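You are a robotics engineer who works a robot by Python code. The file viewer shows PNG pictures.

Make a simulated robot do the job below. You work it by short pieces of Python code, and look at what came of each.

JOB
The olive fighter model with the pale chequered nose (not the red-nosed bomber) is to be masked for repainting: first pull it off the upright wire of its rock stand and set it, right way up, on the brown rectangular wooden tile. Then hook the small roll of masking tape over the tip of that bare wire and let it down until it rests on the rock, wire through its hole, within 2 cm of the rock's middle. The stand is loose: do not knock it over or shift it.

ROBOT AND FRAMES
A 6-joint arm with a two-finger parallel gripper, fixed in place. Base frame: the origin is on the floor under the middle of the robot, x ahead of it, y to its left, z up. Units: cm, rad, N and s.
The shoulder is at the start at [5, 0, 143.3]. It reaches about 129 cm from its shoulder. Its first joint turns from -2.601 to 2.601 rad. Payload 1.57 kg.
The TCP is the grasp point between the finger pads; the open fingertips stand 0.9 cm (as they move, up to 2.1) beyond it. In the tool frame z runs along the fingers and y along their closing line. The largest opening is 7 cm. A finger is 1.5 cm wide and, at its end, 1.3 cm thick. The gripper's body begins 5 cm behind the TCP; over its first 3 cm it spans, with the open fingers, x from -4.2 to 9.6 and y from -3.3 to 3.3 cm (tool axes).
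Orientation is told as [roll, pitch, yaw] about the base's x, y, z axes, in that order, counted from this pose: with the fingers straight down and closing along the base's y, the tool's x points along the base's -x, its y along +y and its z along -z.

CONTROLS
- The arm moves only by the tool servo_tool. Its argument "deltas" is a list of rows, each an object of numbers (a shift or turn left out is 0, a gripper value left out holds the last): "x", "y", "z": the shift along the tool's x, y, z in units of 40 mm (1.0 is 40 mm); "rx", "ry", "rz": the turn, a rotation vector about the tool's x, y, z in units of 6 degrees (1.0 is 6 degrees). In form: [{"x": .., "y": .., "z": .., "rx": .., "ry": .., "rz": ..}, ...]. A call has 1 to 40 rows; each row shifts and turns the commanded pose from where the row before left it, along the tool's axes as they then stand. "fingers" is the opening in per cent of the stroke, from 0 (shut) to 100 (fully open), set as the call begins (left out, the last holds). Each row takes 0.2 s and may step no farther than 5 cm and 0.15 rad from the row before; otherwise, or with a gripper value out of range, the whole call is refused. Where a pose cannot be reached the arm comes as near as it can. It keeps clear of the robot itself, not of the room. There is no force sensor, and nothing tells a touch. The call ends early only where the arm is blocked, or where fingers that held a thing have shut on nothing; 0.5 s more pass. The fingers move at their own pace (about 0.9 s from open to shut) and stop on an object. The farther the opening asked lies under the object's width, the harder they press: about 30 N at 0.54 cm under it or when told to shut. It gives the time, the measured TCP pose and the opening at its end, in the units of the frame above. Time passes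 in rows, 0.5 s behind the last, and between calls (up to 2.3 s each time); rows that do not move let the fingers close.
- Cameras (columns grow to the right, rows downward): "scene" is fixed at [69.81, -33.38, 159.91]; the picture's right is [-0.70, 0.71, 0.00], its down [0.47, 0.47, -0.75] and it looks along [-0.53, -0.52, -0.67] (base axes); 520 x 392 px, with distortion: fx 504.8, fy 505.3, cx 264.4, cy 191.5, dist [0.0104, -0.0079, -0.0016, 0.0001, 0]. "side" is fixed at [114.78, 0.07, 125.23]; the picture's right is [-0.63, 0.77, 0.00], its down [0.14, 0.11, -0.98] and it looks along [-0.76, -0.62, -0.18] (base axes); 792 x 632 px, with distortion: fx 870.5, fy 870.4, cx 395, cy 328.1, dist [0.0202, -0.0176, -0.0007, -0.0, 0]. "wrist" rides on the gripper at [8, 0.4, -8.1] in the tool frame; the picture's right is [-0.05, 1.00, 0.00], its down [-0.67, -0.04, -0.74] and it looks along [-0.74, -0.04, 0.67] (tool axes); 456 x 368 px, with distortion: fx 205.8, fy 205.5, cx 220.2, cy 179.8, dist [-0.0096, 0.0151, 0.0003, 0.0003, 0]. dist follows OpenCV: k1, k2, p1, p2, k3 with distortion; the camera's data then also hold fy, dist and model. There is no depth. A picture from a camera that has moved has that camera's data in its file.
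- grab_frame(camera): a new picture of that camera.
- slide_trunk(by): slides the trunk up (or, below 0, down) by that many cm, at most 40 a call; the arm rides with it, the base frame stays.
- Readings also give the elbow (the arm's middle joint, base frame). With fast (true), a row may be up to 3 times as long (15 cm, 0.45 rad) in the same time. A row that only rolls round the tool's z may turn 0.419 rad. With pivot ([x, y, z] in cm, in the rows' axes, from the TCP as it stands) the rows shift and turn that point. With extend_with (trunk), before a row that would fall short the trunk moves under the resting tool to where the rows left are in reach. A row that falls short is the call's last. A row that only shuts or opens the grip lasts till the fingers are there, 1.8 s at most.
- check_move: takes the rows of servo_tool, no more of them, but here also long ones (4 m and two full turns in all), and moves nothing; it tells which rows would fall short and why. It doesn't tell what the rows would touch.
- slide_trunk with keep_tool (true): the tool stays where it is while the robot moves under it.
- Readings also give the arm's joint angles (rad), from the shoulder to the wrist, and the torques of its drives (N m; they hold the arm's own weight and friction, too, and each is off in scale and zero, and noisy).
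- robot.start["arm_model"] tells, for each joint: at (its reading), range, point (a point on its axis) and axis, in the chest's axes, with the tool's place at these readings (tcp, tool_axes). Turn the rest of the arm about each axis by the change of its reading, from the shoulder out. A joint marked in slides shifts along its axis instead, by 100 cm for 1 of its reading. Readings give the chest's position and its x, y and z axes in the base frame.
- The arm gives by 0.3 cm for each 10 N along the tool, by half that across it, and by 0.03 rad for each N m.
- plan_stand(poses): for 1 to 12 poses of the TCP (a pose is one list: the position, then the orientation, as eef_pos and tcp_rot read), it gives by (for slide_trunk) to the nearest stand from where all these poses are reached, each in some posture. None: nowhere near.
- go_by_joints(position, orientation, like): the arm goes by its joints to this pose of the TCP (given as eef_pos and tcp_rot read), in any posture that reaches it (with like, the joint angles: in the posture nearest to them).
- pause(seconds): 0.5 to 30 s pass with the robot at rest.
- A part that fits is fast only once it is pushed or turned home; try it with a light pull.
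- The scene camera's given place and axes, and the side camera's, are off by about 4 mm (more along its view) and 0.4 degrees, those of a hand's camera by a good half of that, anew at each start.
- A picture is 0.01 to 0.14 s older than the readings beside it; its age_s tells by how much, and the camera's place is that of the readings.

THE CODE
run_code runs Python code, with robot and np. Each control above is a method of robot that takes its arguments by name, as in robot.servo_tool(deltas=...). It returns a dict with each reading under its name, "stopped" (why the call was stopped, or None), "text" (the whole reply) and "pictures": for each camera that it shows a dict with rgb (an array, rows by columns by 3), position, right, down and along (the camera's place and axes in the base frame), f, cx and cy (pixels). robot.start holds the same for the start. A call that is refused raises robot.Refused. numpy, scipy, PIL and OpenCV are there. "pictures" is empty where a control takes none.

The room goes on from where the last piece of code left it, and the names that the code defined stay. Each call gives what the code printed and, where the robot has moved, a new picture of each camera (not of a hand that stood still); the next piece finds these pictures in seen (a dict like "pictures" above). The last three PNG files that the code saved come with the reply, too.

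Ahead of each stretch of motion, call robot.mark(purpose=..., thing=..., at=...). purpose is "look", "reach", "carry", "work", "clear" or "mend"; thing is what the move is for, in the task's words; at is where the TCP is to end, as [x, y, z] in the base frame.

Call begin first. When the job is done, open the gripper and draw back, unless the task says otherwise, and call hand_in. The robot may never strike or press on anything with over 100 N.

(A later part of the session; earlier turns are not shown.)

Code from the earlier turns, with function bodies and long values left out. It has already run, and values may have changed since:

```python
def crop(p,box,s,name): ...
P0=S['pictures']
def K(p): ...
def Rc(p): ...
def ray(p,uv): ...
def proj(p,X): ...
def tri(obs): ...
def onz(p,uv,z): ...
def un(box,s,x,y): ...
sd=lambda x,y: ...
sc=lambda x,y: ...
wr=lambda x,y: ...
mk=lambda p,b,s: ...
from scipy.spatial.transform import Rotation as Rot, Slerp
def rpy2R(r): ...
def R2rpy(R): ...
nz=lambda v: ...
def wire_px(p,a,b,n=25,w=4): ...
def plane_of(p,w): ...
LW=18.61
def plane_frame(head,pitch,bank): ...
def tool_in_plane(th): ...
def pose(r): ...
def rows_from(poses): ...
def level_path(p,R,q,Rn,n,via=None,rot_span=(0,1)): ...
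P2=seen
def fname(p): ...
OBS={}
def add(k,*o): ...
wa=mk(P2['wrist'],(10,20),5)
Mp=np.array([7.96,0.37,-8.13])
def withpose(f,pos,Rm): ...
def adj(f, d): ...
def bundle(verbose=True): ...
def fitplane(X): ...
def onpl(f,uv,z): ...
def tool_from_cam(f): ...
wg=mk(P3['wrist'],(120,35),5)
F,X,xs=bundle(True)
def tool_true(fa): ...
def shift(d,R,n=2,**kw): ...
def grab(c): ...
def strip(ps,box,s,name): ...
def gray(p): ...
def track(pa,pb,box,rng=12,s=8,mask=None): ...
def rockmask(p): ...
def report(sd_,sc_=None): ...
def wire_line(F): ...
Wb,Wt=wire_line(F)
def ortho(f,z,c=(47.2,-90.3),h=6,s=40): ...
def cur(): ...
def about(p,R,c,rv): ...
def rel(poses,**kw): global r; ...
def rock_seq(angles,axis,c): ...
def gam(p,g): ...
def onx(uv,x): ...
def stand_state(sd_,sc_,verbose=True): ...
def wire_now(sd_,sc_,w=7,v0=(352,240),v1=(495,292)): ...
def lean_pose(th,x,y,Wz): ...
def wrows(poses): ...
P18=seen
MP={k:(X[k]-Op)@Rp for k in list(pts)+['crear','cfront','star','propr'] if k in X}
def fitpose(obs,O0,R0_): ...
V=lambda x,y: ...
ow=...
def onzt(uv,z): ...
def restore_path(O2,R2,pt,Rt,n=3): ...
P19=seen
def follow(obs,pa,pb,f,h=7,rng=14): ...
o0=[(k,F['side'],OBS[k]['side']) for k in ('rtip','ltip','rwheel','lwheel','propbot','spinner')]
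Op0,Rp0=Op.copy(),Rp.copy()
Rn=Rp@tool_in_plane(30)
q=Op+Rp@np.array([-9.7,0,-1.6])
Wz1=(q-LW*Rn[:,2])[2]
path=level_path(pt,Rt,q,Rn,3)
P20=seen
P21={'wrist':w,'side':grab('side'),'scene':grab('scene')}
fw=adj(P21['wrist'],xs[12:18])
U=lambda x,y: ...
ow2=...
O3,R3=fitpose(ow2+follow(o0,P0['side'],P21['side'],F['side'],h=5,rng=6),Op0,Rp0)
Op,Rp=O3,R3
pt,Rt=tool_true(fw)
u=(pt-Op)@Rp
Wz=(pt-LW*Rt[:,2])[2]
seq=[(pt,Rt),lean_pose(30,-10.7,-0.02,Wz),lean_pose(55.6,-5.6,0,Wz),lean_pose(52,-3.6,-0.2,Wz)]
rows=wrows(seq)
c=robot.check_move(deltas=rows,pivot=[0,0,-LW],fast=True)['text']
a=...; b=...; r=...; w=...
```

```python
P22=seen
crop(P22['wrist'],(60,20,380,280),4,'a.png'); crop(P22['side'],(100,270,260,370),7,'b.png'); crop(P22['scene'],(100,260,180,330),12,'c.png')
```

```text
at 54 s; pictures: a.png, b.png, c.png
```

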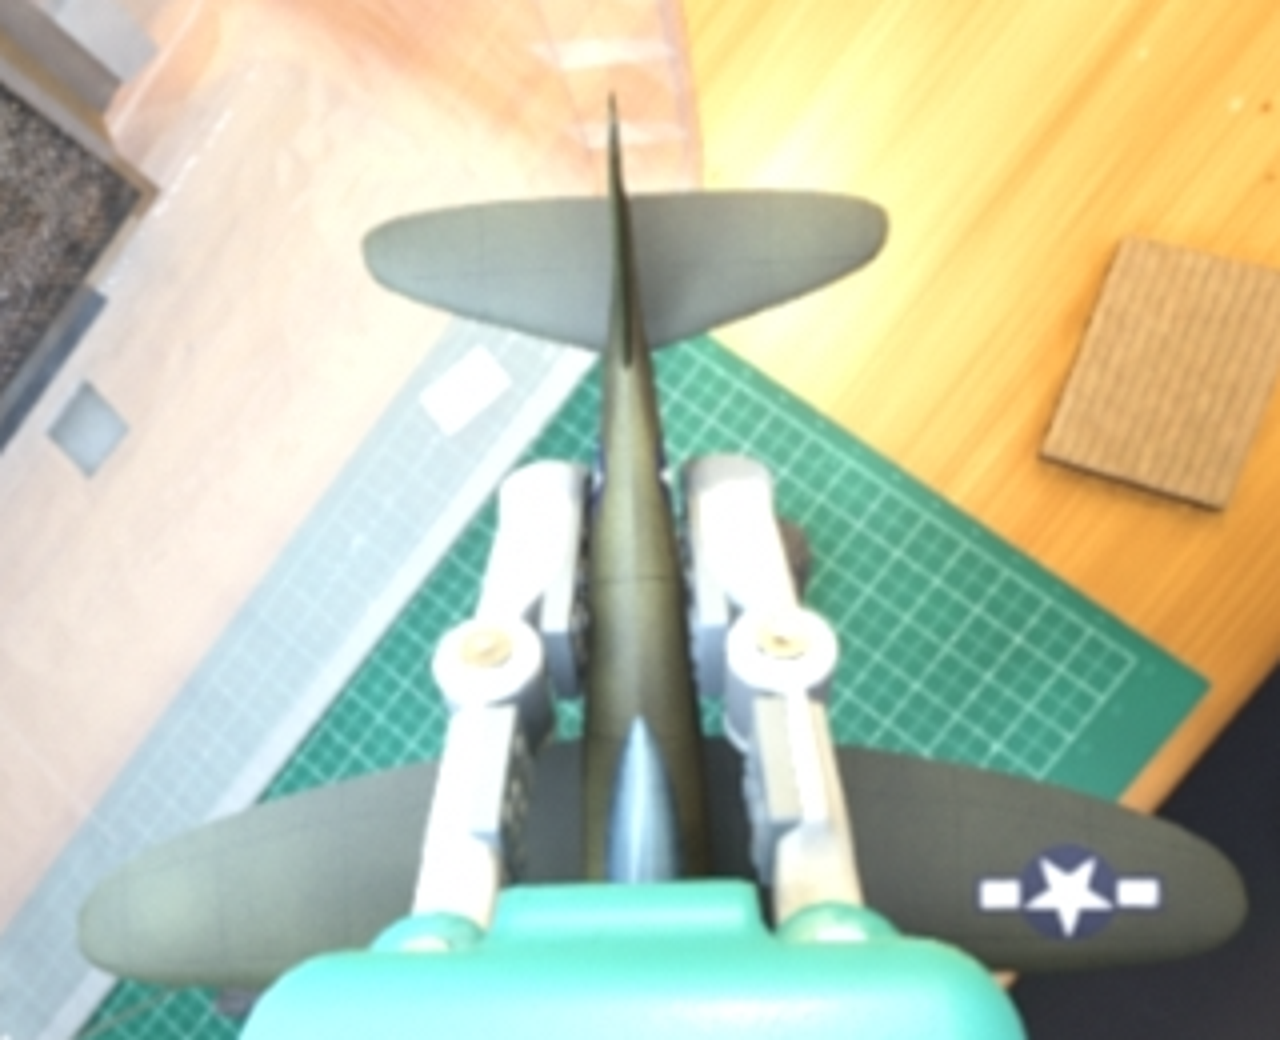

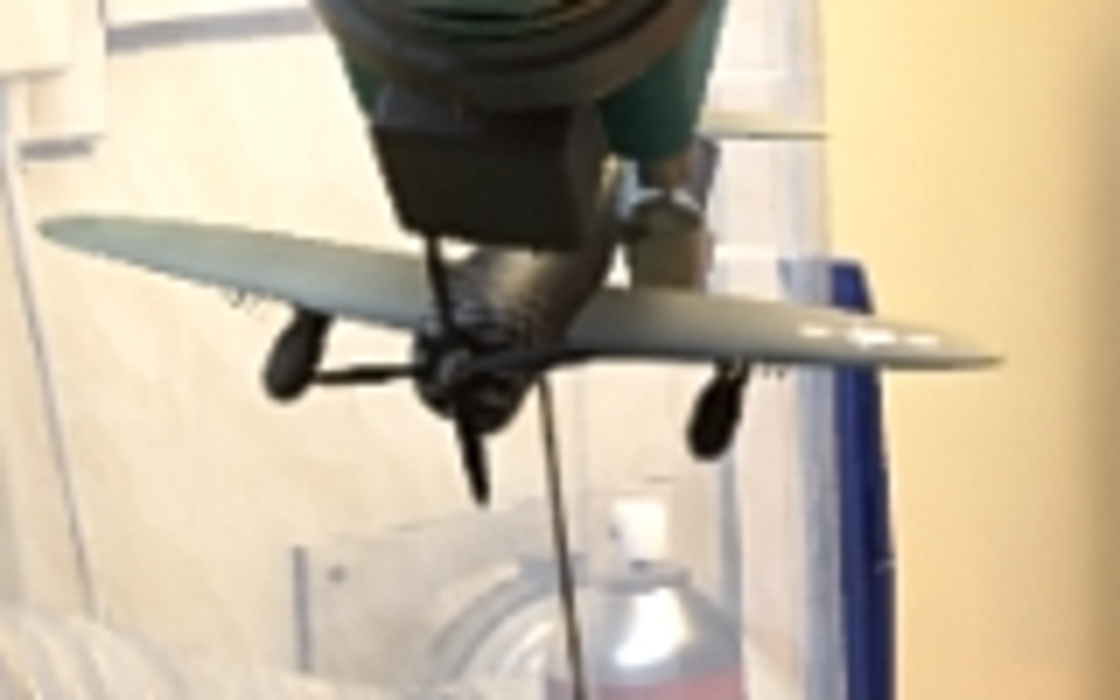

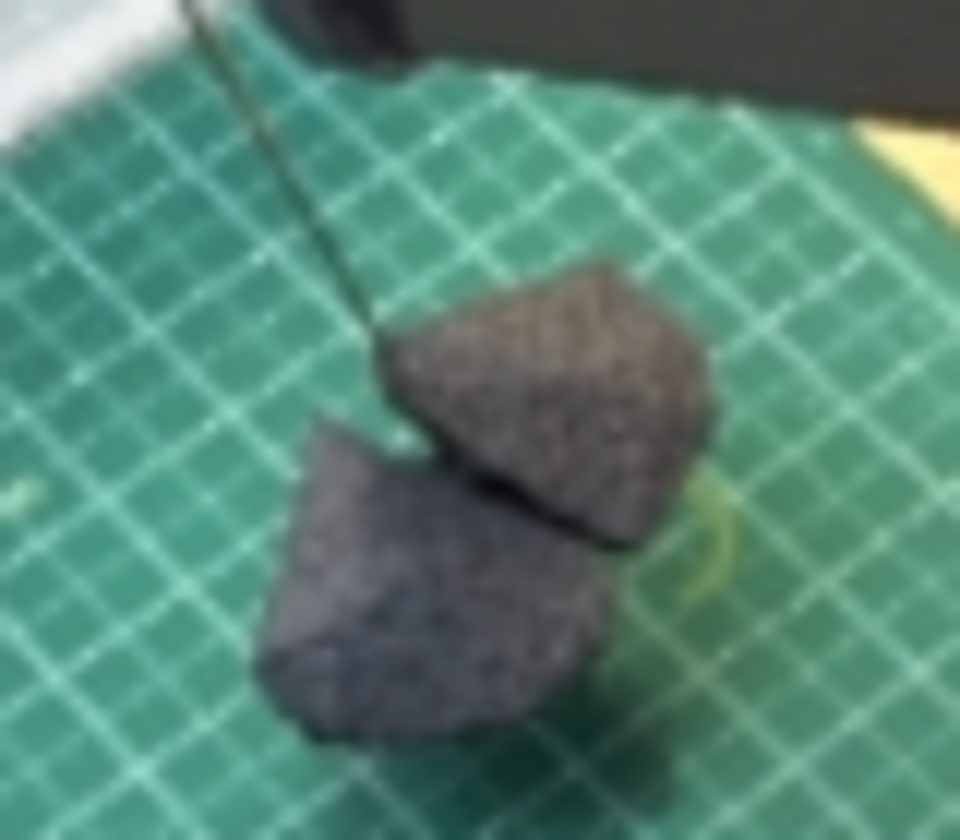

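```python
fw=adj(P22['wrist'],xs[12:18]); U=lambda x,y:un((60,20),4,x,y); V=lambda x,y:un((100,270),7,x,y)
ow3=[('rtip',fw,U(78,930)),('ltip',fw,U(1249,902)),('rstab',fw,U(362,250)),('lstab',fw,U(889,223)),('crear',fw,U(639,713)),('star',fw,U(1069,890))]
os3=[('rtip',F['side'],V(37,229)),('ltip',F['side'],V(1006,360)),('lstab',F['side'],V(828,133)),('rwheel',F['side'],V(293,358)),('lwheel',F['side'],V(715,418)),('propbot',F['side'],V(484,505)),('star',F['side'],V(868,335))]
O2,R2=fitpose(ow3+os3,Op,Rp)
pt,Rt=tool_true(fw)
print('tcp in plane',(pt-O2)@R2,'lean',np.degrees(np.arctan2(-(Rt[:,2]@R2)[0],-(Rt[:,2]@R2)[2])))
print('rot',np.degrees(Rot.from_matrix(R2@Rp0.T).as_rotvec()))
A=lambda x,y:un((150,470),6,x-600,y); B=lambda x,y:un((100,260),12,x,y)
ork=[]
for k,ua,ub in (('rockA',A(780,363),B(312,738)),('rockB',A(1015,268),B(628,550)),('rockC',A(795,162),B(322,418))):
    Y,e=tri([(F['side'],ua),(F['scene'],ub)]); MP[k]=(X[k]-Op0)@Rp0; ork+=[(k,F['side'],ua),(k,F['scene'],ub)]
    print(k,(Y-X[k]).round(2),'slip in plane frame',((Y-O2)@R2-MP[k]).round(2),e)
```

```text
rms 0.56
tcp in plane [-9.9528076   0.00958956 -0.50078779] lean 41.47978282521805
rot [-8.3885274   9.37418876 -1.72788052]
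rockA [-1.46 -0.6   3.38] slip in plane frame [ 0.18 -0.03  0.34] [array([-0.1, -0. ]), array([0.1, 0. ])]
rockB [-1.21 -0.5   4.14] slip in plane frame [ 0.19 -0.23  0.36] [array([-0.7, -0.1]), array([0.5, 0.1])]
rockC [-1.17 -0.34  4.1 ] slip in plane frame [-0.03 -0.14  0.15] [array([0.2, 0. ]), array([-0.1, -0. ])]
at 54 s; pictures: none, as the robot has not moved
```

```python
O2,R2=fitpose(ow3+os3+ork,Op,Rp)
Op,Rp=Op0.copy(),Rp0.copy()
path,dz=restore_path(O2,R2,pt,Rt,n=6); print(dz)
robot.mark(purpose='mend',thing='rock stand, back on its place',at=[float(v) for v in (path[-1][0]+[0,0,dz]).round(1)])
if dz>-0.25: r=robot.slide_trunk(by=float(dz+0.35))
rel(path); print(r['text'])
```

```text
rms 0.63
-0.972740727569672
t: 56.1
eef_pos: [45.2, -92.87, 106.12]
tcp_rot: [-0.149, 0.668, 0.617]
width: 1.44
joint angles: [1.052, 0.0, 0.253, 0.234, -0.654, -1.363, -1.649]
joint torques: [0.43, 0.07, 0.15, 0.15, -0.91, 0.23, 0.02]
elbow: [47.66, -75.17, 120.46]
joints allow a turn about the tool's z of: [0.0, 0.0]
trunk travel left (down, up): [-70.0, 27.0]
chest position: [0.06, -0.01, 120.4]
chest axes: [[1.0, 0.0, -0.0001], [0.0, 1.0, 0.0003], [0.0001, -0.0003, 1.0]]
at 56 s; pictures: scene, wrist, side
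```

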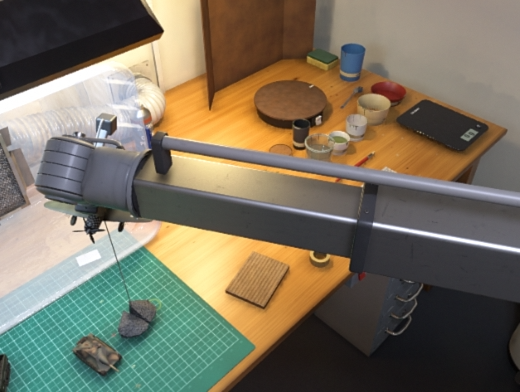

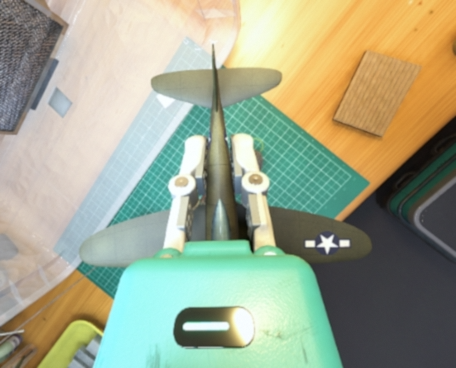

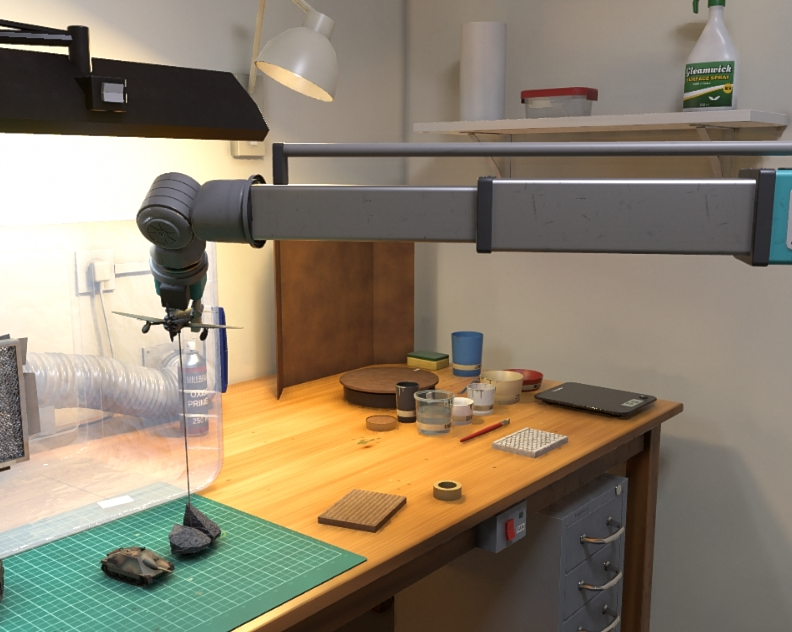

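```python
P23=seen
d=stand_state(P23['side'],P23['scene'])
fw=adj(P23['wrist'],xs[12:18])
ob=follow(ow3,P22['wrist'],P23['wrist'],fw,rng=5)+follow(o0,P0['side'],P23['side'],F['side'],h=5,rng=12)
O2,R2=fitpose(ob,Op,Rp); print('socket',(O2+R2@((Wt-Op)@Rp)-Wt).round(2),np.degrees(Rot.from_matrix(R2@Rp.T).as_rotvec()))
def ony(f,uv,y=0):
    o,dd=ray(f,uv); o=(o-Op0)@Rp0; dd=dd@Rp0; return (o+dd*(y-o[1])/dd[1]).round(2)
print('fin',[ony(F['w2'],wa(*uv)[1]).tolist() for uv in [(374,272),(345,228),(315,190),(285,150),(258,105),(246,70),(265,50),(310,70),(350,100),(385,128)]])
# collar
for v in (405,412,421): 
    o,dd=ray(F['side'],sd(574,v)[1]); s=((Wt-o)[:2]@dd[:2])/(dd[:2]@dd[:2]); print('collar',v,((o+s*dd-Op0)@Rp0).round(2))
crop(gam(P0['wrist'],0.7),(0,145,100,215),12,'a.png')
crop(gam(P0['side'],0.55),(160,310,205,355),24,'b.png')
crop(gam(P2['wrist'],0.8),(70,55,140,200),8,'c.png')
```

```text
rock offset [0.47 0.14 1.01] [-2.5  -5.75] [-2.5   -1.125] [array([0., 0.]), array([-0., -0.])]
rms 0.51
socket [ 0.11 -0.21  0.95] [ 1.08998247 -0.42646907  0.24867773]
fin [[-12.63, 0.0, 0.44], [-13.11, 0.0, 0.93], [-13.45, 0.0, 1.42], [-13.81, 0.0, 1.87], [-14.22, 0.0, 2.21], [-14.59, 0.0, 2.29], [-15.02, 0.0, 1.84], [-15.14, 0.0, 1.0], [-15.08, 0.0, 0.22], [-14.99, 0.0, -0.53]]
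collar 405 [-6.38 -0.01 -1.88]
collar 412 [-6.39  0.   -2.01]
collar 421 [-6.39  0.02 -2.18]
at 56 s; pictures: a.png, b.png, c.png
```

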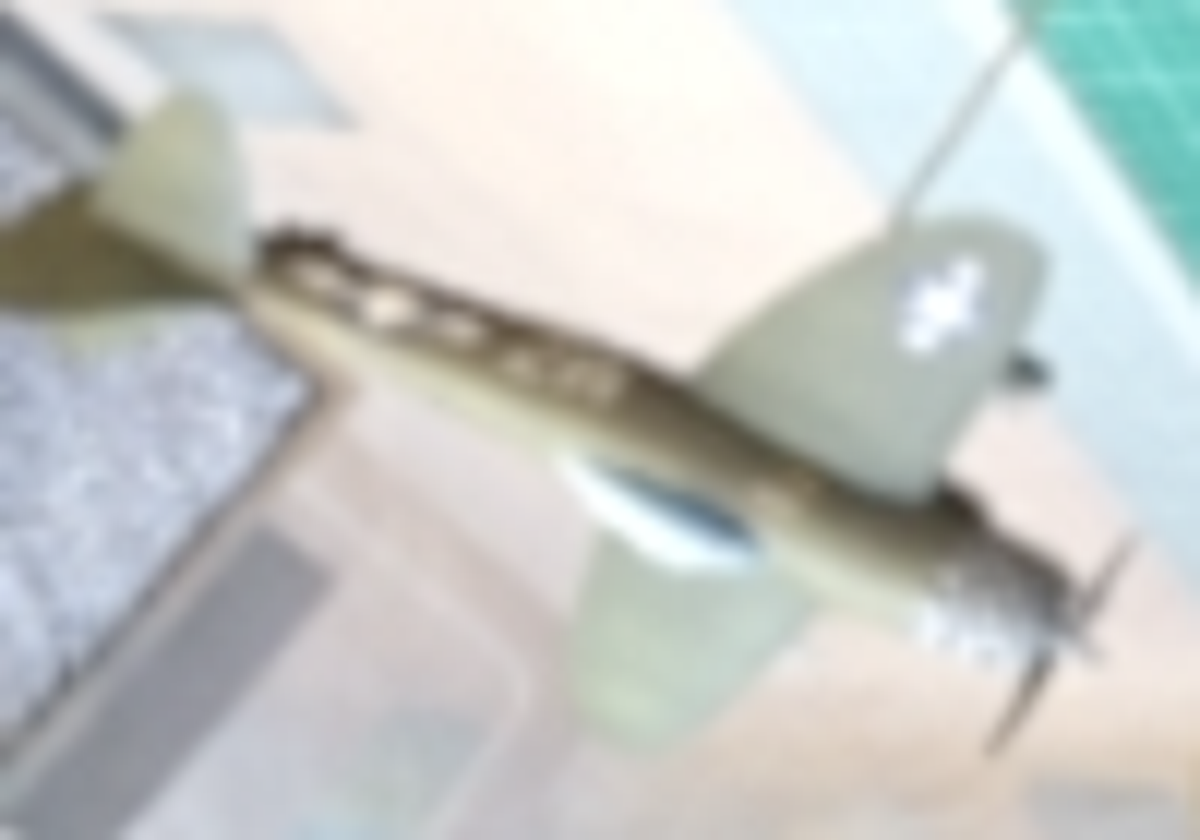

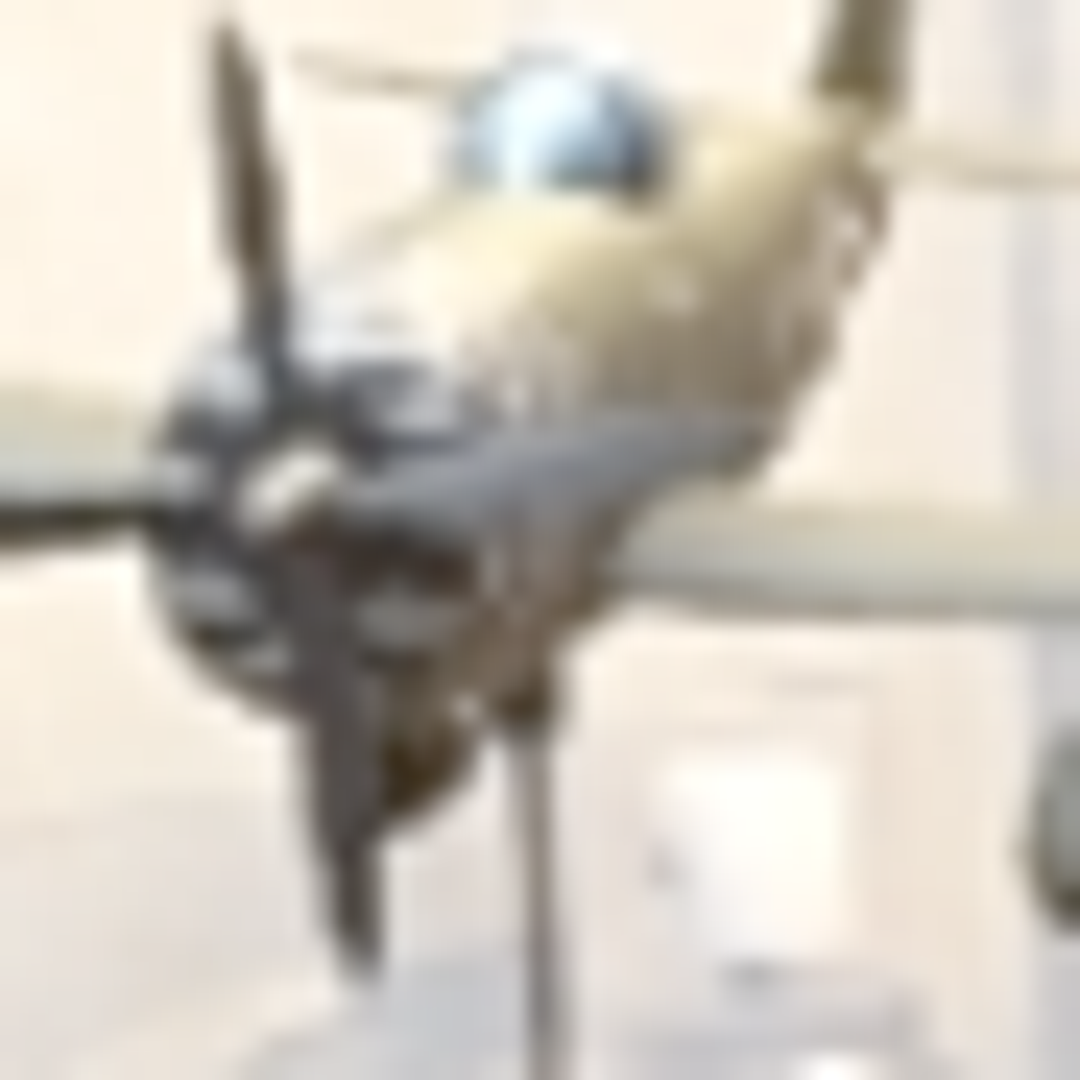

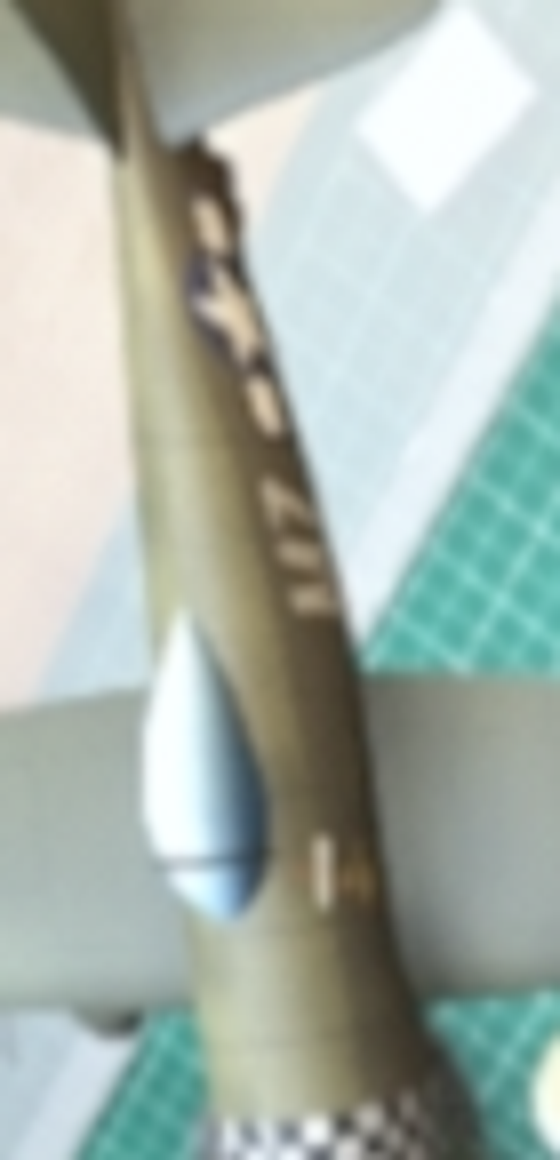

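```python
pt,Rt=tool_true(fw)
ds=O2+R2@((Wt-Op)@Rp)-Wt
q,Rn=about(pt,Rt,Wt+ds,np.cross([0,0,-1],-(d-ds)*[1,1,0])/27.0); q=q-ds
path=level_path(pt,Rt,q,Rn,2); dz=q[2]-path[-1][0][2]; print(dz)
rel(path)
r=robot.slide_trunk(by=float(dz-0.02)); print(r['joint torques'])
a,b=grab('side'),grab('scene'); stand_state(a,b)
def rp(f,uv,O,R_):
    o,dd=ray(f,uv); return (o-O)@R_,dd@R_
f21=adj(P21['wrist'],xs[12:18])
U=lambda x,y:un((60,20),4,x,y)
for z in (-0.8,-1.0,-1.2):
    print(z)
    for n,(o,dd) in {'w3 l':rp(F['w3'],wg(610,570)[1],Op0,Rp0),'21 l':rp(f21,U(685,728),O3,R3),'21 l2':rp(f21,U(795,737),O3,R3),'w2 l':rp(F['w2'],wa(540,597)[1],Op0,Rp0),'w2 l2':rp(F['w2'],wa(700,605)[1],Op0,Rp0),'w0 l':rp(F['w0'],un((0,145),12,697,374),Op0,Rp0),'w3 r':rp(F['w3'],wg(480,577)[1],Op0,Rp0),'21 r':rp(f21,U(540,729),O3,R3),'21 r2':rp(f21,U(485,737),O3,R3),'sc l':rp(F['scene'],sc(632,481)[1],Op0,Rp0)}.items():
        print('  ',n,(o+dd*(z-o[2])/dd[2]).round(2))
```

```text
-1.1073571238091944
[-0.67, 0.05, -0.24, -0.34, -0.41, 0.19, -0.03]
rock offset [ 0.07 -0.12 -0.  ] [-0.875  0.   ] [-0.75  -0.125] [array([-0.1, -0. ]), array([0.1, 0. ])]
-0.8
   w3 l [-7.66  1.11 -0.8 ]
   21 l [-7.66  0.96 -0.8 ]
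   21 l2 [-7.48  2.44 -0.8 ]
   w2 l [-7.55  1.14 -0.8 ]
   w2 l2 [-7.26  4.02 -0.8 ]
   w0 l [-7.51  1.22 -0.8 ]
   w3 r [-7.64 -1.01 -0.8 ]
   21 r [-7.7  -1.02 -0.8 ]
   21 r2 [-7.6  -1.78 -0.8 ]
   sc l [-7.42  1.05 -0.8 ]
-1.0
   w3 l [-7.64  1.12 -1.  ]
   21 l [-7.57  0.96 -1.  ]
   21 l2 [-7.39  2.47 -1.  ]
   w2 l [-7.55  1.03 -1.  ]
   w2 l2 [-7.26  3.94 -1.  ]
   w0 l [-7.52  0.98 -1.  ]
   w3 r [-7.63 -1.02 -1.  ]
   21 r [-7.61 -1.05 -1.  ]
   21 r2 [-7.51 -1.84 -1.  ]
   sc l [-7.63  0.97 -1.  ]
-1.2
   w3 l [-7.62  1.14 -1.2 ]
   21 l [-7.48  0.96 -1.2 ]
   21 l2 [-7.29  2.5  -1.2 ]
   w2 l [-7.55  0.92 -1.2 ]
   w2 l2 [-7.25  3.86 -1.2 ]
   w0 l [-7.53  0.74 -1.2 ]
   w3 r [-7.61 -1.03 -1.2 ]
   21 r [-7.52 -1.09 -1.2 ]
   21 r2 [-7.42 -1.89 -1.2 ]
   sc l [-7.83  0.9  -1.2 ]
at 58 s; pictures: scene, wrist, side
```

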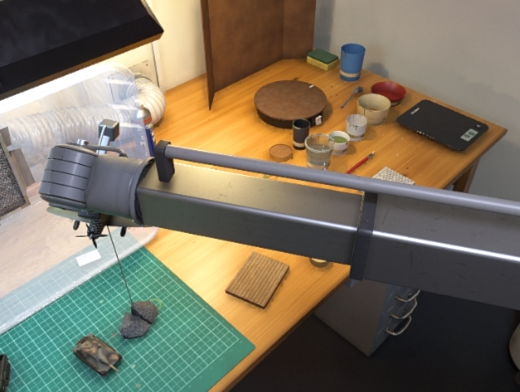

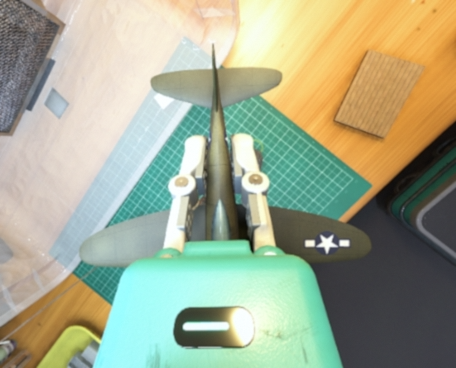

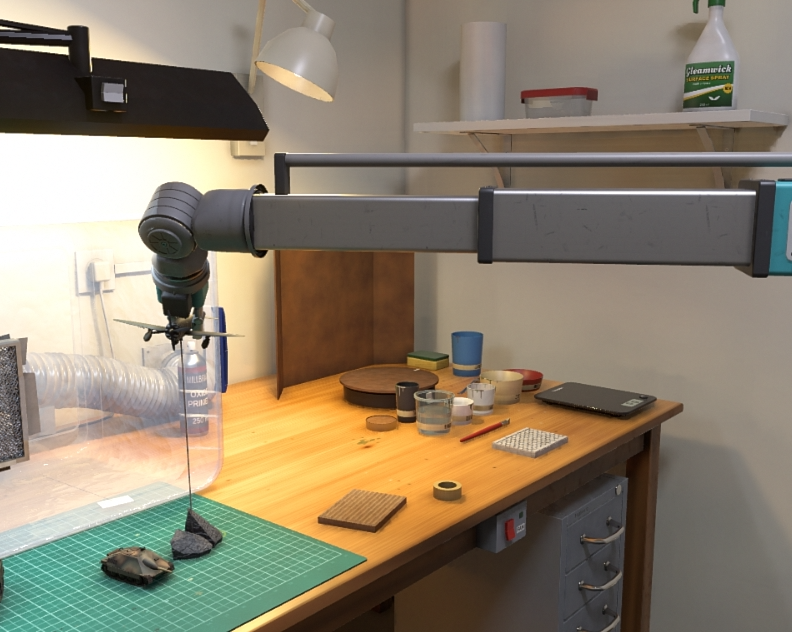

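```python
P24=seen
FX=np.array([-15,-14,-12.6,-11.5,-10,-8.9,-8,-6.4,-5,-3,-1.2]); FB=np.array([.08,.18,.33,.46,.63,.745,.82,.89,.92,.94,.85])
FT=np.array([.3,.35,.44,.5,.57,.64,.7,.8,.88,.95,.85]); FZ=np.array([-.45,-.6,-.9,-1.15,-1.4,-1.52,-1.6,-1.7,-1.68,-1.5,-1.2])
def section(x,n=48):
    b_,t_,z_=[np.interp(x,FX,v) for v in (FB,FT,FZ)]; a_=np.linspace(0,2*np.pi,n,endpoint=False)
    return np.c_[np.full(n,x),b_*np.cos(a_),(t_+z_)/2+(t_-z_)/2*np.sin(a_)]
fus=np.vstack([section(x) for x in np.arange(-15,-1.1,.1)])
can=np.vstack([np.c_[np.full(9,x),np.interp(x,[-8.36,-7.3,-6.2,-5.5,-5.09],[0,.36,.47,.38,0])*np.cos(np.linspace(0,np.pi,9)),np.interp(x,FX,FT)-.05+np.interp(x,[-8.36,-7.3,-6.2,-5.6,-5.09],[0.05,.4,.55,.42,0])*np.sin(np.linspace(0,np.pi,9))] for x in np.arange(-8.3,-5.1,.15)])
wing=[]
for y in np.arange(.7,8.35,.12):
    te=np.interp(y,[0,1,2.45,4,5.8,7.3,8.3],[-7.7,-7.6,-7.41,-7.26,-6.8,-6.2,-5.4]); le=np.interp(y,[1,5.8,7.6,8.3],[-3.78,-4.15,-4.45,-5.0]); z=-1.05+.08*y
    for s in np.linspace(0,1,9):
        for sg in (1,-1):
            for u_ in (1,-1): wing.append([te+(le-te)*s,sg*y,z+u_*np.interp(s,[0,.5,.75,1],[.02,.05,.06,0.02])*(le-te)*(1 if s>0 else .4)])
wing=np.array(wing)
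tail=[[np.interp(z,[.44,.93,1.42,1.87,2.21,2.29],[-12.63,-13.11,-13.45,-13.81,-14.22,-14.59]),0,z] for z in np.linspace(.44,2.29,14)]+[[-15.1,0,z] for z in np.linspace(-.5,1.8,8)]
tail+=[[x,sg*y,0] for y in np.linspace(.3,3.3,16) for sg in(1,-1) for x in (np.interp(y,[.3,2,3,3.3],[-12.85,-13.3,-13.8,-14.2]),-14.85)]
tail=np.array(tail)
bomb=np.array([[x,sg*3.6+.38*np.cos(a_),-1.8+.38*np.sin(a_)] for x in np.linspace(-5.5,-3.3,6) for sg in(1,-1) for a_ in np.linspace(0,6.28,8)])
other=np.vstack([wing,tail,bomb])
wd_=nz(Wt-Wb)@Rp0; wire=np.array([-6.39,0.01,-2.2])-np.outer(np.arange(0,6,.04),wd_)
def sdf(P,lo,hi,rad=0):
    c=(np.array(lo)+hi)/2; h=(np.array(hi)-lo)/2-rad; q=abs(P-c)-h
    return np.linalg.norm(np.maximum(q,0),axis=1)+np.minimum(q.max(1),0)-rad
def hand_sdf(P,w):
    ext=np.sqrt(3.45**2-(w/2+.87-1.65)**2)-3.45
    Pa=P.copy(); Pa[:,1]=abs(Pa[:,1])
    pad=sdf(Pa,[-.75,w/2,-1.5+ext],[.75,w/2+.3,1.95+ext]); sh=sdf(Pa,[-.75,w/2+.1,-1.8+ext],[.75,w/2+1.3,2.05+ext],.3)
    kn=np.maximum(np.hypot(Pa[:,1]-w/2-.87,Pa[:,2]+2.1-ext)-.65,abs(Pa[:,0])-1.25)
    body=np.min([sdf(P,[-1.25,-2.3,-6],[1.25,2.3,-5],.2),sdf(P,[-2.1,-2.8,-10],[2.1,2.8,-5.6],.4),sdf(P,[-4.2,-1.7,-10],[0,1.7,-6.1],.2),
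        np.maximum(np.hypot(P[:,0],P[:,1])-3.4,P[:,2]+9.5),sdf(P,[7.5,-1,-10.5],[11,1.7,-7.3]),sdf(P,[0,-.8,-11],[8,1.4,-8.7])],0)
    return pad,sh,kn,body
def grip_R(beta,lam,psi=0):
    b_,l_=np.radians([beta,lam])
    e=np.array([np.sin(l_),-np.cos(l_)*np.cos(b_),-np.cos(l_)*np.sin(b_)]); yy=np.array([0,np.sin(b_),-np.cos(b_)])
    return Rot.from_rotvec(np.radians(psi)*np.array([0,np.cos(b_),np.sin(b_)])).as_matrix()@np.array([np.cross(yy,e),yy,e]).T
FC=np.vstack([fus,can])
def evalgrip(beta,lam,xa,dep,psi=0):
    Rg_=grip_R(beta,lam,psi); T=np.array([xa,0,-.45])+dep*Rg_[:,2]
    Pf=(FC-T)@Rg_; m=(abs(Pf[:,0])<.75)&(Pf[:,2]>-1.5)&(Pf[:,2]<1.95)
    if m.sum()<5: return None
    lo,hi=Pf[m,1].min(),Pf[m,1].max(); w=hi-lo; T=T+Rg_[:,1]*(lo+hi)/2
    cn=Pf[m][Pf[m,1].argmax()]; cf=Pf[m][Pf[m,1].argmin()]
    o=hand_sdf((other-T)@Rg_,w); fb=hand_sdf((FC-T)@Rg_,w)
    Pw=(wire-T)@Rg_; ws=hand_sdf(Pw,w); dw=np.minimum(ws[0],ws[1]); i=dw.argmin()
    j=np.argmax(dw<0.08) if dw.min()<.08 else i
    return dict(w=w,fing=min(v.min() for v in o[:3]),body=min(o[3].min(),fb[3].min()),dw=dw.min()-.075,B=Pw[j],Bp=wire[j],cn=cn,cf=cf,T=T,R=Rg_)
def show(e): return {k:np.round(v,2).tolist() for k,v in e.items() if k!='R'}
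for beta in (0,15,30,40,50,60,70):
    for lam in (20,30,40,50):
        best=None
        for dep in np.arange(-.6,1.9,.3):
            for xa in np.arange(-7.0,-10.5,-.1):
                e=evalgrip(beta,lam,xa,dep)
                if e and e['fing']>0.08:
                    if e['body']>0.15 and (best is None or e['dw']<best[2]['dw']-.02): best=(round(xa,2),round(dep,2),e)
                    break
        if best: print(beta,lam,best[:2],show(best[2]))
```

```text
0 30 (np.float64(-7.0), np.float64(-0.6)) {'w': 3.01, 'fing': 0.51, 'body': 0.84, 'dw': -0.29, 'B': [-0.53, 2.01, 0.9], 'Bp': [-6.39, 0.01, -2.2], 'cn': [-0.52, 1.25, 0.9], 'cf': [-0.69, -1.76, 1.0], 'T': [-7.3, 0.52, -0.19]}
0 40 (np.float64(-7.0), np.float64(-0.6)) {'w': 3.01, 'fing': 0.52, 'body': 1.21, 'dw': -0.35, 'B': [-0.47, 2.01, 0.98], 'Bp': [-6.39, 0.01, -2.2], 'cn': [-0.46, 1.25, 0.99], 'cf': [-0.61, -1.76, 1.11], 'T': [-7.39, 0.46, -0.19]}
15 20 (np.float64(-7.0), np.float64(-0.6)) {'w': 2.91, 'fing': 0.12, 'body': 0.54, 'dw': -0.44, 'B': [-0.42, 1.92, 1.23], 'Bp': [-6.39, 0.01, -2.2], 'cn': [-0.49, 1.23, 1.0], 'cf': [-0.7, -1.68, 0.57], 'T': [-7.21, 0.49, -0.09]}
15 30 (np.float64(-7.0), np.float64(-0.6)) {'w': 2.91, 'fing': 0.18, 'body': 1.16, 'dw': -0.55, 'B': [-0.31, 1.92, 1.29], 'Bp': [-6.39, 0.01, -2.2], 'cn': [-0.42, 1.23, 1.08], 'cf': [-0.7, -1.68, 0.69], 'T': [-7.3, 0.44, -0.1]}
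15 40 (np.float64(-7.0), np.float64(-0.6)) {'w': 2.91, 'fing': 0.26, 'body': 1.2, 'dw': -0.67, 'B': [-0.18, 1.92, 1.33], 'Bp': [-6.39, 0.01, -2.2], 'cn': [-0.33, 1.23, 1.15], 'cf': [-0.67, -1.68, 0.81], 'T': [-7.39, 0.39, -0.11]}
30 20 (np.float64(-8.2), np.float64(0.0)) {'w': 2.34, 'fing': 0.11, 'body': 1.93, 'dw': 0.45, 'B': [-1.26, 2.32, 1.7], 'Bp': [-6.43, 0.12, -2.99], 'cn': [-0.66, 1.11, 0.53], 'cf': [-0.68, -1.23, -0.4], 'T': [-8.2, -0.03, -0.4]}
30 30 (np.float64(-8.1), np.float64(0.0)) {'w': 2.4, 'fing': 0.11, 'body': 1.58, 'dw': 0.07, 'B': [-0.88, 2.26, 1.82], 'Bp': [-6.43, 0.11, -2.91], 'cn': [-0.73, 1.13, 0.74], 'cf': [-0.73, -1.27, -0.16], 'T': [-8.1, -0.03, -0.39]}
30 40 (np.float64(-7.9), np.float64(0.3)) {'w': 2.48, 'fing': 0.08, 'body': 0.62, 'dw': -0.41, 'B': [-0.6, 1.61, 1.33], 'Bp': [-6.39, 0.01, -2.2], 'cn': [-0.74, 1.15, 0.68], 'cf': [-0.7, -1.33, -0.36], 'T': [-7.71, -0.24, -0.49]}
40 20 (np.float64(-8.4), np.float64(0.0)) {'w': 2.09, 'fing': 0.1, 'body': 2.65, 'dw': 0.57, 'B': [-1.31, 2.05, 2.14], 'Bp': [-6.44, 0.13, -3.03], 'cn': [-0.73, 1.05, 0.62], 'cf': [-0.68, -1.04, -0.1], 'T': [-8.4, 0.01, -0.46]}
40 30 (np.float64(-8.4), np.float64(0.0)) {'w': 2.1, 'fing': 0.11, 'body': 1.59, 'dw': 0.34, 'B': [-1.14, 1.44, 2.02], 'Bp': [-6.4, 0.03, -2.32], 'cn': [-0.7, 1.06, 0.79], 'cf': [-0.68, -1.04, 0.01], 'T': [-8.4, 0.01, -0.46]}
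40 40 (np.float64(-8.5), np.float64(0.0)) {'w': 2.1, 'fing': 0.12, 'body': 0.47, 'dw': 0.24, 'B': [-0.9, 1.33, 2.21], 'Bp': [-6.39, 0.01, -2.2], 'cn': [-0.7, 1.07, 1.03], 'cf': [-0.75, -1.04, 0.2], 'T': [-8.5, 0.01, -0.46]}
50 20 (np.float64(-9.1), np.float64(1.2)) {'w': 1.89, 'fing': 0.14, 'body': 1.82, 'dw': 0.89, 'B': [-1.66, 2.25, 1.91], 'Bp': [-6.47, 0.22, -3.7], 'cn': [-0.72, 0.95, -0.54], 'cf': [-0.74, -0.94, -1.2], 'T': [-8.69, -0.72, -1.32]}
50 30 (np.float64(-8.6), np.float64(-0.3)) {'w': 1.96, 'fing': 0.09, 'body': 1.95, 'dw': 0.72, 'B': [-1.25, 1.12, 2.56], 'Bp': [-6.39, 0.01, -2.2], 'cn': [-0.67, 0.99, 1.13], 'cf': [-0.73, -0.97, 0.43], 'T': [-8.75, 0.17, -0.26]}
50 40 (np.float64(-8.7), np.float64(-0.3)) {'w': 1.97, 'fing': 0.12, 'body': 0.88, 'dw': 0.8, 'B': [-0.91, 1.12, 2.81], 'Bp': [-6.39, 0.01, -2.2], 'cn': [-0.74, 1.0, 1.43], 'cf': [-0.7, -0.97, 0.56], 'T': [-8.89, 0.16, -0.28]}
60 20 (np.float64(-8.9), np.float64(1.5)) {'w': 1.8, 'fing': 0.1, 'body': 2.01, 'dw': 0.51, 'B': [-1.28, 1.95, 2.05], 'Bp': [-6.49, 0.25, -3.94], 'cn': [-0.75, 0.91, -0.93], 'cf': [-0.71, -0.89, -1.4], 'T': [-8.39, -0.69, -1.68]}
60 30 (np.float64(-9.3), np.float64(1.8)) {'w': 1.73, 'fing': 0.09, 'body': 0.82, 'dw': 0.28, 'B': [-1.01, 1.91, 2.09], 'Bp': [-6.48, 0.25, -3.9], 'cn': [-0.75, 0.89, -0.9], 'cf': [-0.7, -0.84, -1.41], 'T': [-8.4, -0.76, -1.81]}
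60 40 (np.float64(-9.7), np.float64(0.6)) {'w': 1.71, 'fing': 0.09, 'body': 0.28, 'dw': 1.02, 'B': [-1.54, 0.89, 2.71], 'Bp': [-6.39, 0.02, -2.24], 'cn': [-0.74, 0.88, 0.54], 'cf': [-0.72, -0.84, -0.37], 'T': [-9.31, -0.21, -0.86]}
60 50 (np.float64(-9.1), np.float64(-0.3)) {'w': 1.82, 'fing': 0.09, 'body': 0.17, 'dw': 1.29, 'B': [-0.58, 0.86, 3.35], 'Bp': [-6.39, 0.01, -2.2], 'cn': [-0.7, 0.93, 1.8], 'cf': [-0.73, -0.89, 0.73], 'T': [-9.33, 0.11, -0.29]}
70 20 (np.float64(-8.8), np.float64(1.5)) {'w': 1.72, 'fing': 0.09, 'body': 1.98, 'dw': 0.39, 'B': [-1.18, 1.29, 2.07], 'Bp': [-6.47, 0.21, -3.66], 'cn': [-0.74, 0.87, -0.91], 'cf': [-0.71, -0.85, -1.41], 'T': [-8.29, -0.48, -1.78]}
70 30 (np.float64(-9.1), np.float64(1.8)) {'w': 1.68, 'fing': 0.1, 'body': 0.86, 'dw': 0.07, 'B': [-0.86, 1.23, 1.98], 'Bp': [-6.46, 0.2, -3.54], 'cn': [-0.72, 0.86, -1.04], 'cf': [-0.7, -0.82, -1.41], 'T': [-8.2, -0.52, -1.92]}
70 40 (np.float64(-9.5), np.float64(0.3)) {'w': 1.65, 'fing': 0.1, 'body': 0.31, 'dw': 1.11, 'B': [-1.33, 0.59, 2.96], 'Bp': [-6.39, 0.01, -2.2], 'cn': [-0.73, 0.84, 0.69], 'cf': [-0.72, -0.81, 0.09], 'T': [-9.31, -0.06, -0.67]}
70 50 (np.float64(-9.3), np.float64(-0.6)) {'w': 1.7, 'fing': 0.16, 'body': 0.19, 'dw': 1.87, 'B': [-0.61, 0.59, 3.88], 'Bp': [-6.39, 0.01, -2.2], 'cn': [-0.73, 0.87, 1.94], 'cf': [-0.7, -0.83, 1.19], 'T': [-9.76, 0.15, -0.09]}
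at 58 s; pictures: none, as the robot has not moved
```

```python
fw=adj(P24['wrist'],xs[12:18]); pt,Rt=tool_true(fw)
Wz=(pt-LW*Rt[:,2])[2]; print(Wz)
def dirR(head,elev,xup):
    """fingers along heading/elevation (deg, base); xup: turn of the camera side from straight up, about the fingers"""
    h_,e_=np.radians([head,elev]); z=np.array([np.cos(e_)*np.cos(h_),np.cos(e_)*np.sin(h_),np.sin(e_)])
    x=nz(np.array([0,0,1.])-z*z[2]); x=Rot.from_rotvec(z*np.radians(xup)).apply(x)
    return np.array([x,np.cross(z,x),z]).T
Rl=dirR(-84.5,-6,108); print(Rl.T)
Tl=Op+Rp@np.array([2.0,3.8,-3.6]); Wzl=(Tl-LW*Rl[:,2])[2]; print(Tl,Wzl,'cam',(Tl+Rl@Mp-Op)@Rp)
s1=lean_pose(57,-9.3,0,Wz)
pa=level_path(pt,Rt,s1[0],s1[1],3); pb=level_path(*pa[-1],Tl,Rl,14); path=pa+pb[1:]
ALL=np.vstack([other,FC,[[-.7,-.64*s,2.32*s] for s in np.linspace(-1.1,1,12)],[[-.65,2.43*s,.6*s] for s in np.linspace(-1,1,12)],[[0,0,0]]])
def clear(p_,R_,w,O=None,Rr=None):
    O=Op if O is None else O; Rr=Rp if Rr is None else Rr
    return min(v.min() for v in hand_sdf((O+ALL@Rr.T-p_)@R_,w))
print([round(clear(*s,3.5),2) for s in path]); print([(s[0]+s[1]@[10.8,0,-9]).round(0) for s in path[::3]])
print([round(clear(path[-1][0]-[0,0,dz],Rl,3.5),2) for dz in np.linspace(0,Wz-Wzl,12)])
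rows=[{}]+rows_from(path); print(max(np.linalg.norm([q_.get(k,0) for k in('rx','ry','rz')]) for q_ in rows)*6)
c=robot.check_move(deltas=rows)['text']; print(c)
```

```text
119.49009354665044
[[-0.94977396 -0.05900236 -0.30732417]
 [ 0.29806608  0.12857277 -0.94584653]
 [ 0.0953207  -0.98994331 -0.10452846]]
[ 51.92233934 -82.23803898 102.07767672] 104.02295141987592 cam [ 0.62797711 15.09172404 -4.05817184]
[np.float64(0.41), np.float64(0.82), np.float64(0.98), np.float64(1.2), np.float64(0.95), np.float64(0.73), np.float64(0.65), np.float64(0.18), np.float64(-0.1), np.float64(-0.19), np.float64(-0.08), np.float64(0.7), np.float64(0.63), np.float64(1.91), np.float64(3.41), np.float64(4.81), np.float64(6.0), np.float64(6.83)]
[array([ 42., -93., 119.]), array([ 45., -90., 123.]), array([ 43., -87., 121.]), array([ 42., -83., 119.]), array([ 41., -78., 117.]), array([ 41., -75., 116.])]
[np.float64(6.83), np.float64(5.64), np.float64(4.57), np.float64(3.7), np.float64(3.21), np.float64(2.47), np.float64(1.92), np.float64(1.87), np.float64(1.4), np.float64(0.59), np.float64(0.59), np.float64(1.74)]
8.85054593947681
every row is in reach
at 58 s; pictures: scene, wrist, side
```

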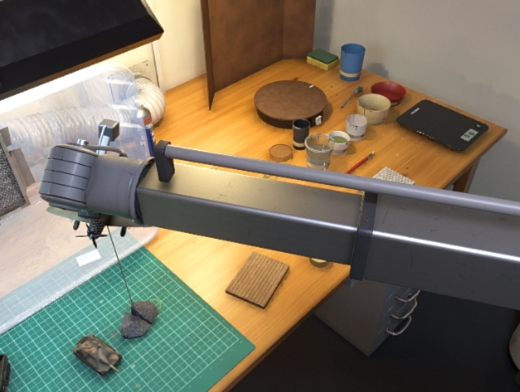

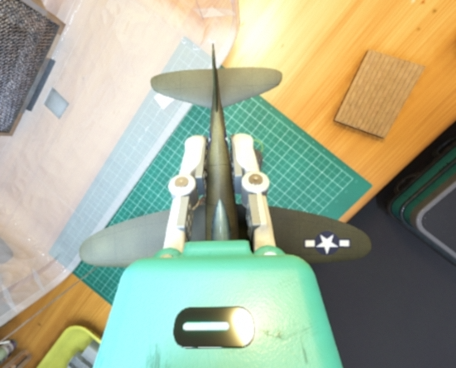

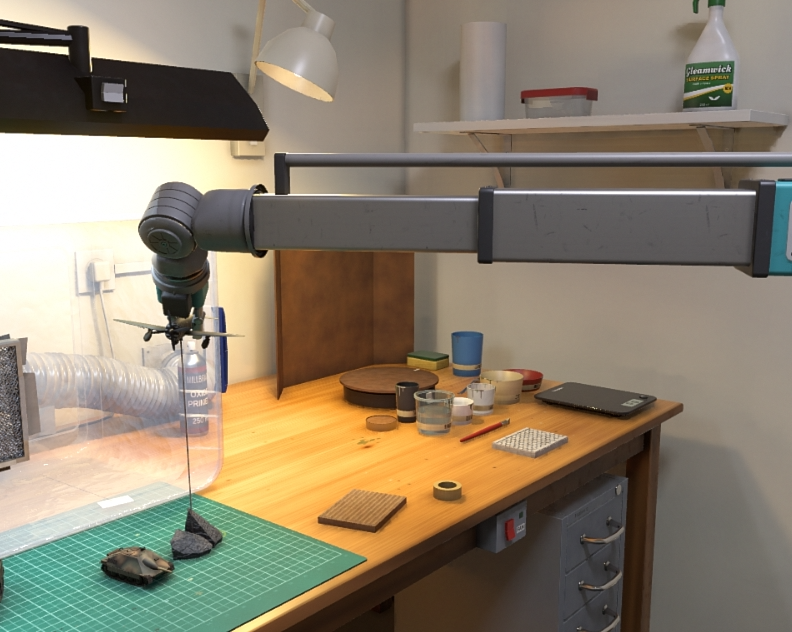

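```python
Tl=Op+Rp@np.array([2.9,4.0,-3.6]); Wzl=(Tl-LW*Rl[:,2])[2]
s1=lean_pose(68,-8.0,0,Wz)
pa=level_path(pt,Rt,s1[0],s1[1],5); pb=level_path(*pa[-1],Tl,Rl,15); path=pa+pb[1:]
c1=[float(round(clear(*s,3.5),2)) for s in path]; c2=[float(round(clear(path[-1][0]-[0,0,dz],Rl,3.5),2)) for dz in np.linspace(0,Wz-Wzl,20)]; print(c1,c2)
rows=[{}]+rows_from(path); mx=max(np.linalg.norm([q_.get(k,0) for k in('rx','ry','rz')]) for q_ in rows)*6; print(mx)
c=robot.check_move(deltas=rows)['text']; print(c)
if 'every row' in c and min(c1[2:])>0.7 and min(c2)>1.0 and mx<8.55:
    robot.mark(purpose='reach',thing='olive fighter model',at=[float(v) for v in Tl.round(1)])
    r=robot.servo_tool(deltas=rows,fingers=50); print(r['text'])
    p,R=cur()
    if np.linalg.norm(p-path[-1][0])<0.5:
        r=robot.slide_trunk(by=float(Wzl-Wz)); print(r['text'])
```

```text
[0.41, 0.74, 0.89, 1.21, 1.79, 2.34, 2.28, 2.32, 2.58, 2.11, 1.54, 1.47, 1.38, 1.5, 1.29, 1.77, 3.04, 4.3, 5.51, 6.53, 7.26] [7.26, 6.61, 5.99, 5.42, 4.92, 4.5, 4.19, 3.95, 3.5, 3.17, 2.86, 2.68, 2.73, 2.47, 1.92, 1.59, 1.41, 1.35, 1.67, 2.22]
8.6221541349267
every row is in reach
at 58 s; pictures: scene, wrist, side
```

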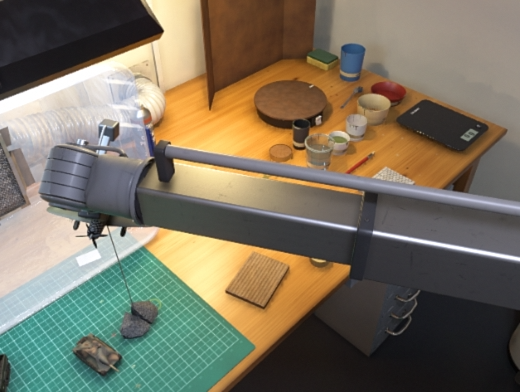

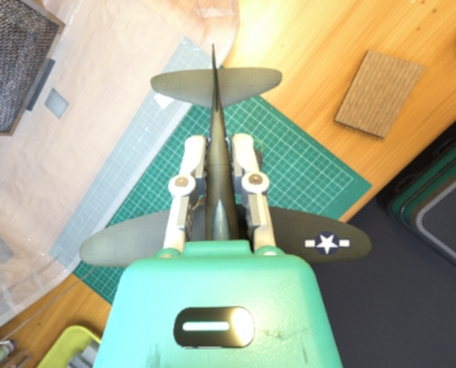

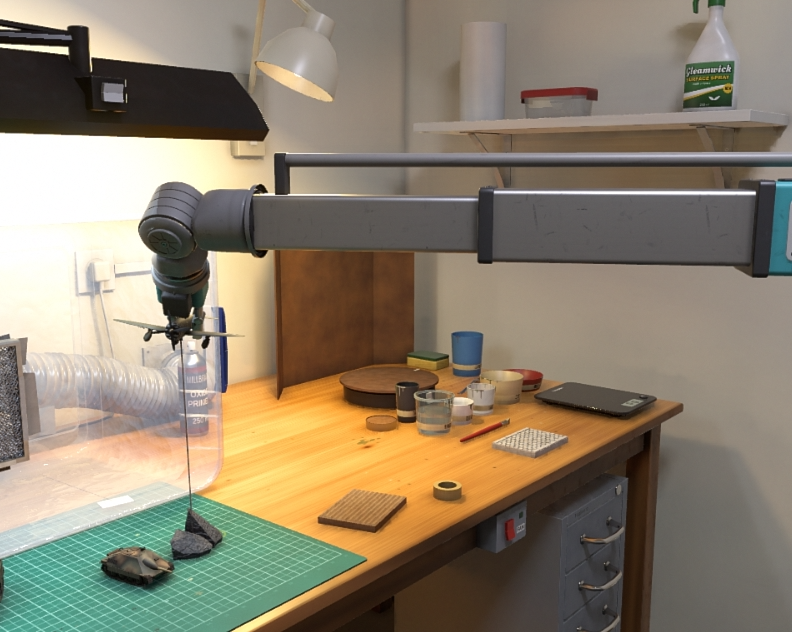

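```python
pb=level_path(*pa[-1],Tl,Rl,16); path=pa+pb[1:]
rows=[{}]+rows_from(path)
robot.mark(purpose='reach',thing='olive fighter model',at=[float(v) for v in Tl.round(1)])
r=robot.servo_tool(deltas=rows,fingers=50); print(r['text'])
p,R=cur(); print(p-path[-1][0])
if np.linalg.norm(p-path[-1][0])<0.6:
    r=robot.slide_trunk(by=float(Wzl-Wz)); print(r['text'])
```

```text
t: 62.8
eef_pos: [52.52, -81.42, 117.29]
tcp_rot: [-1.456, -0.308, 0.059]
width: 3.49
joint angles: [0.941, 0.0, 0.159, 0.14, -1.36, -0.546, 0.129]
joint torques: [0.03, 0.06, 0.48, 0.48, -0.77, 0.34, 0.01]
elbow: [44.81, -54.93, 119.42]
joints allow a turn about the tool's z of: [2.793, -3.142]
trunk travel left (down, up): [-68.8, 28.2]
chest position: [0.02, -0.05, 119.36]
chest axes: [[1.0, 0.0, -0.0001], [0.0, 1.0, 0.0], [0.0001, 0.0, 1.0]]
[ 0.11216095  0.02877776 -0.23099073]
t: 65.1
eef_pos: [52.66, -81.46, 101.93]
tcp_rot: [-1.46, -0.311, 0.06]
width: 3.49
joint angles: [0.942, 0.0, 0.159, 0.141, -1.365, -0.545, 0.138]
joint torques: [0.03, 0.08, 0.05, -0.1, -0.59, 0.23, -0.06]
elbow: [45.13, -54.8, 103.96]
trunk travel left (down, up): [-53.4, 43.6]
chest position: [0.01, 0.04, 103.88]
chest axes: [[1.0, 0.0, -0.0001], [0.0, 1.0, 0.0], [0.0001, 0.0, 1.0]]
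at 65 s; pictures: scene, wrist, side
```

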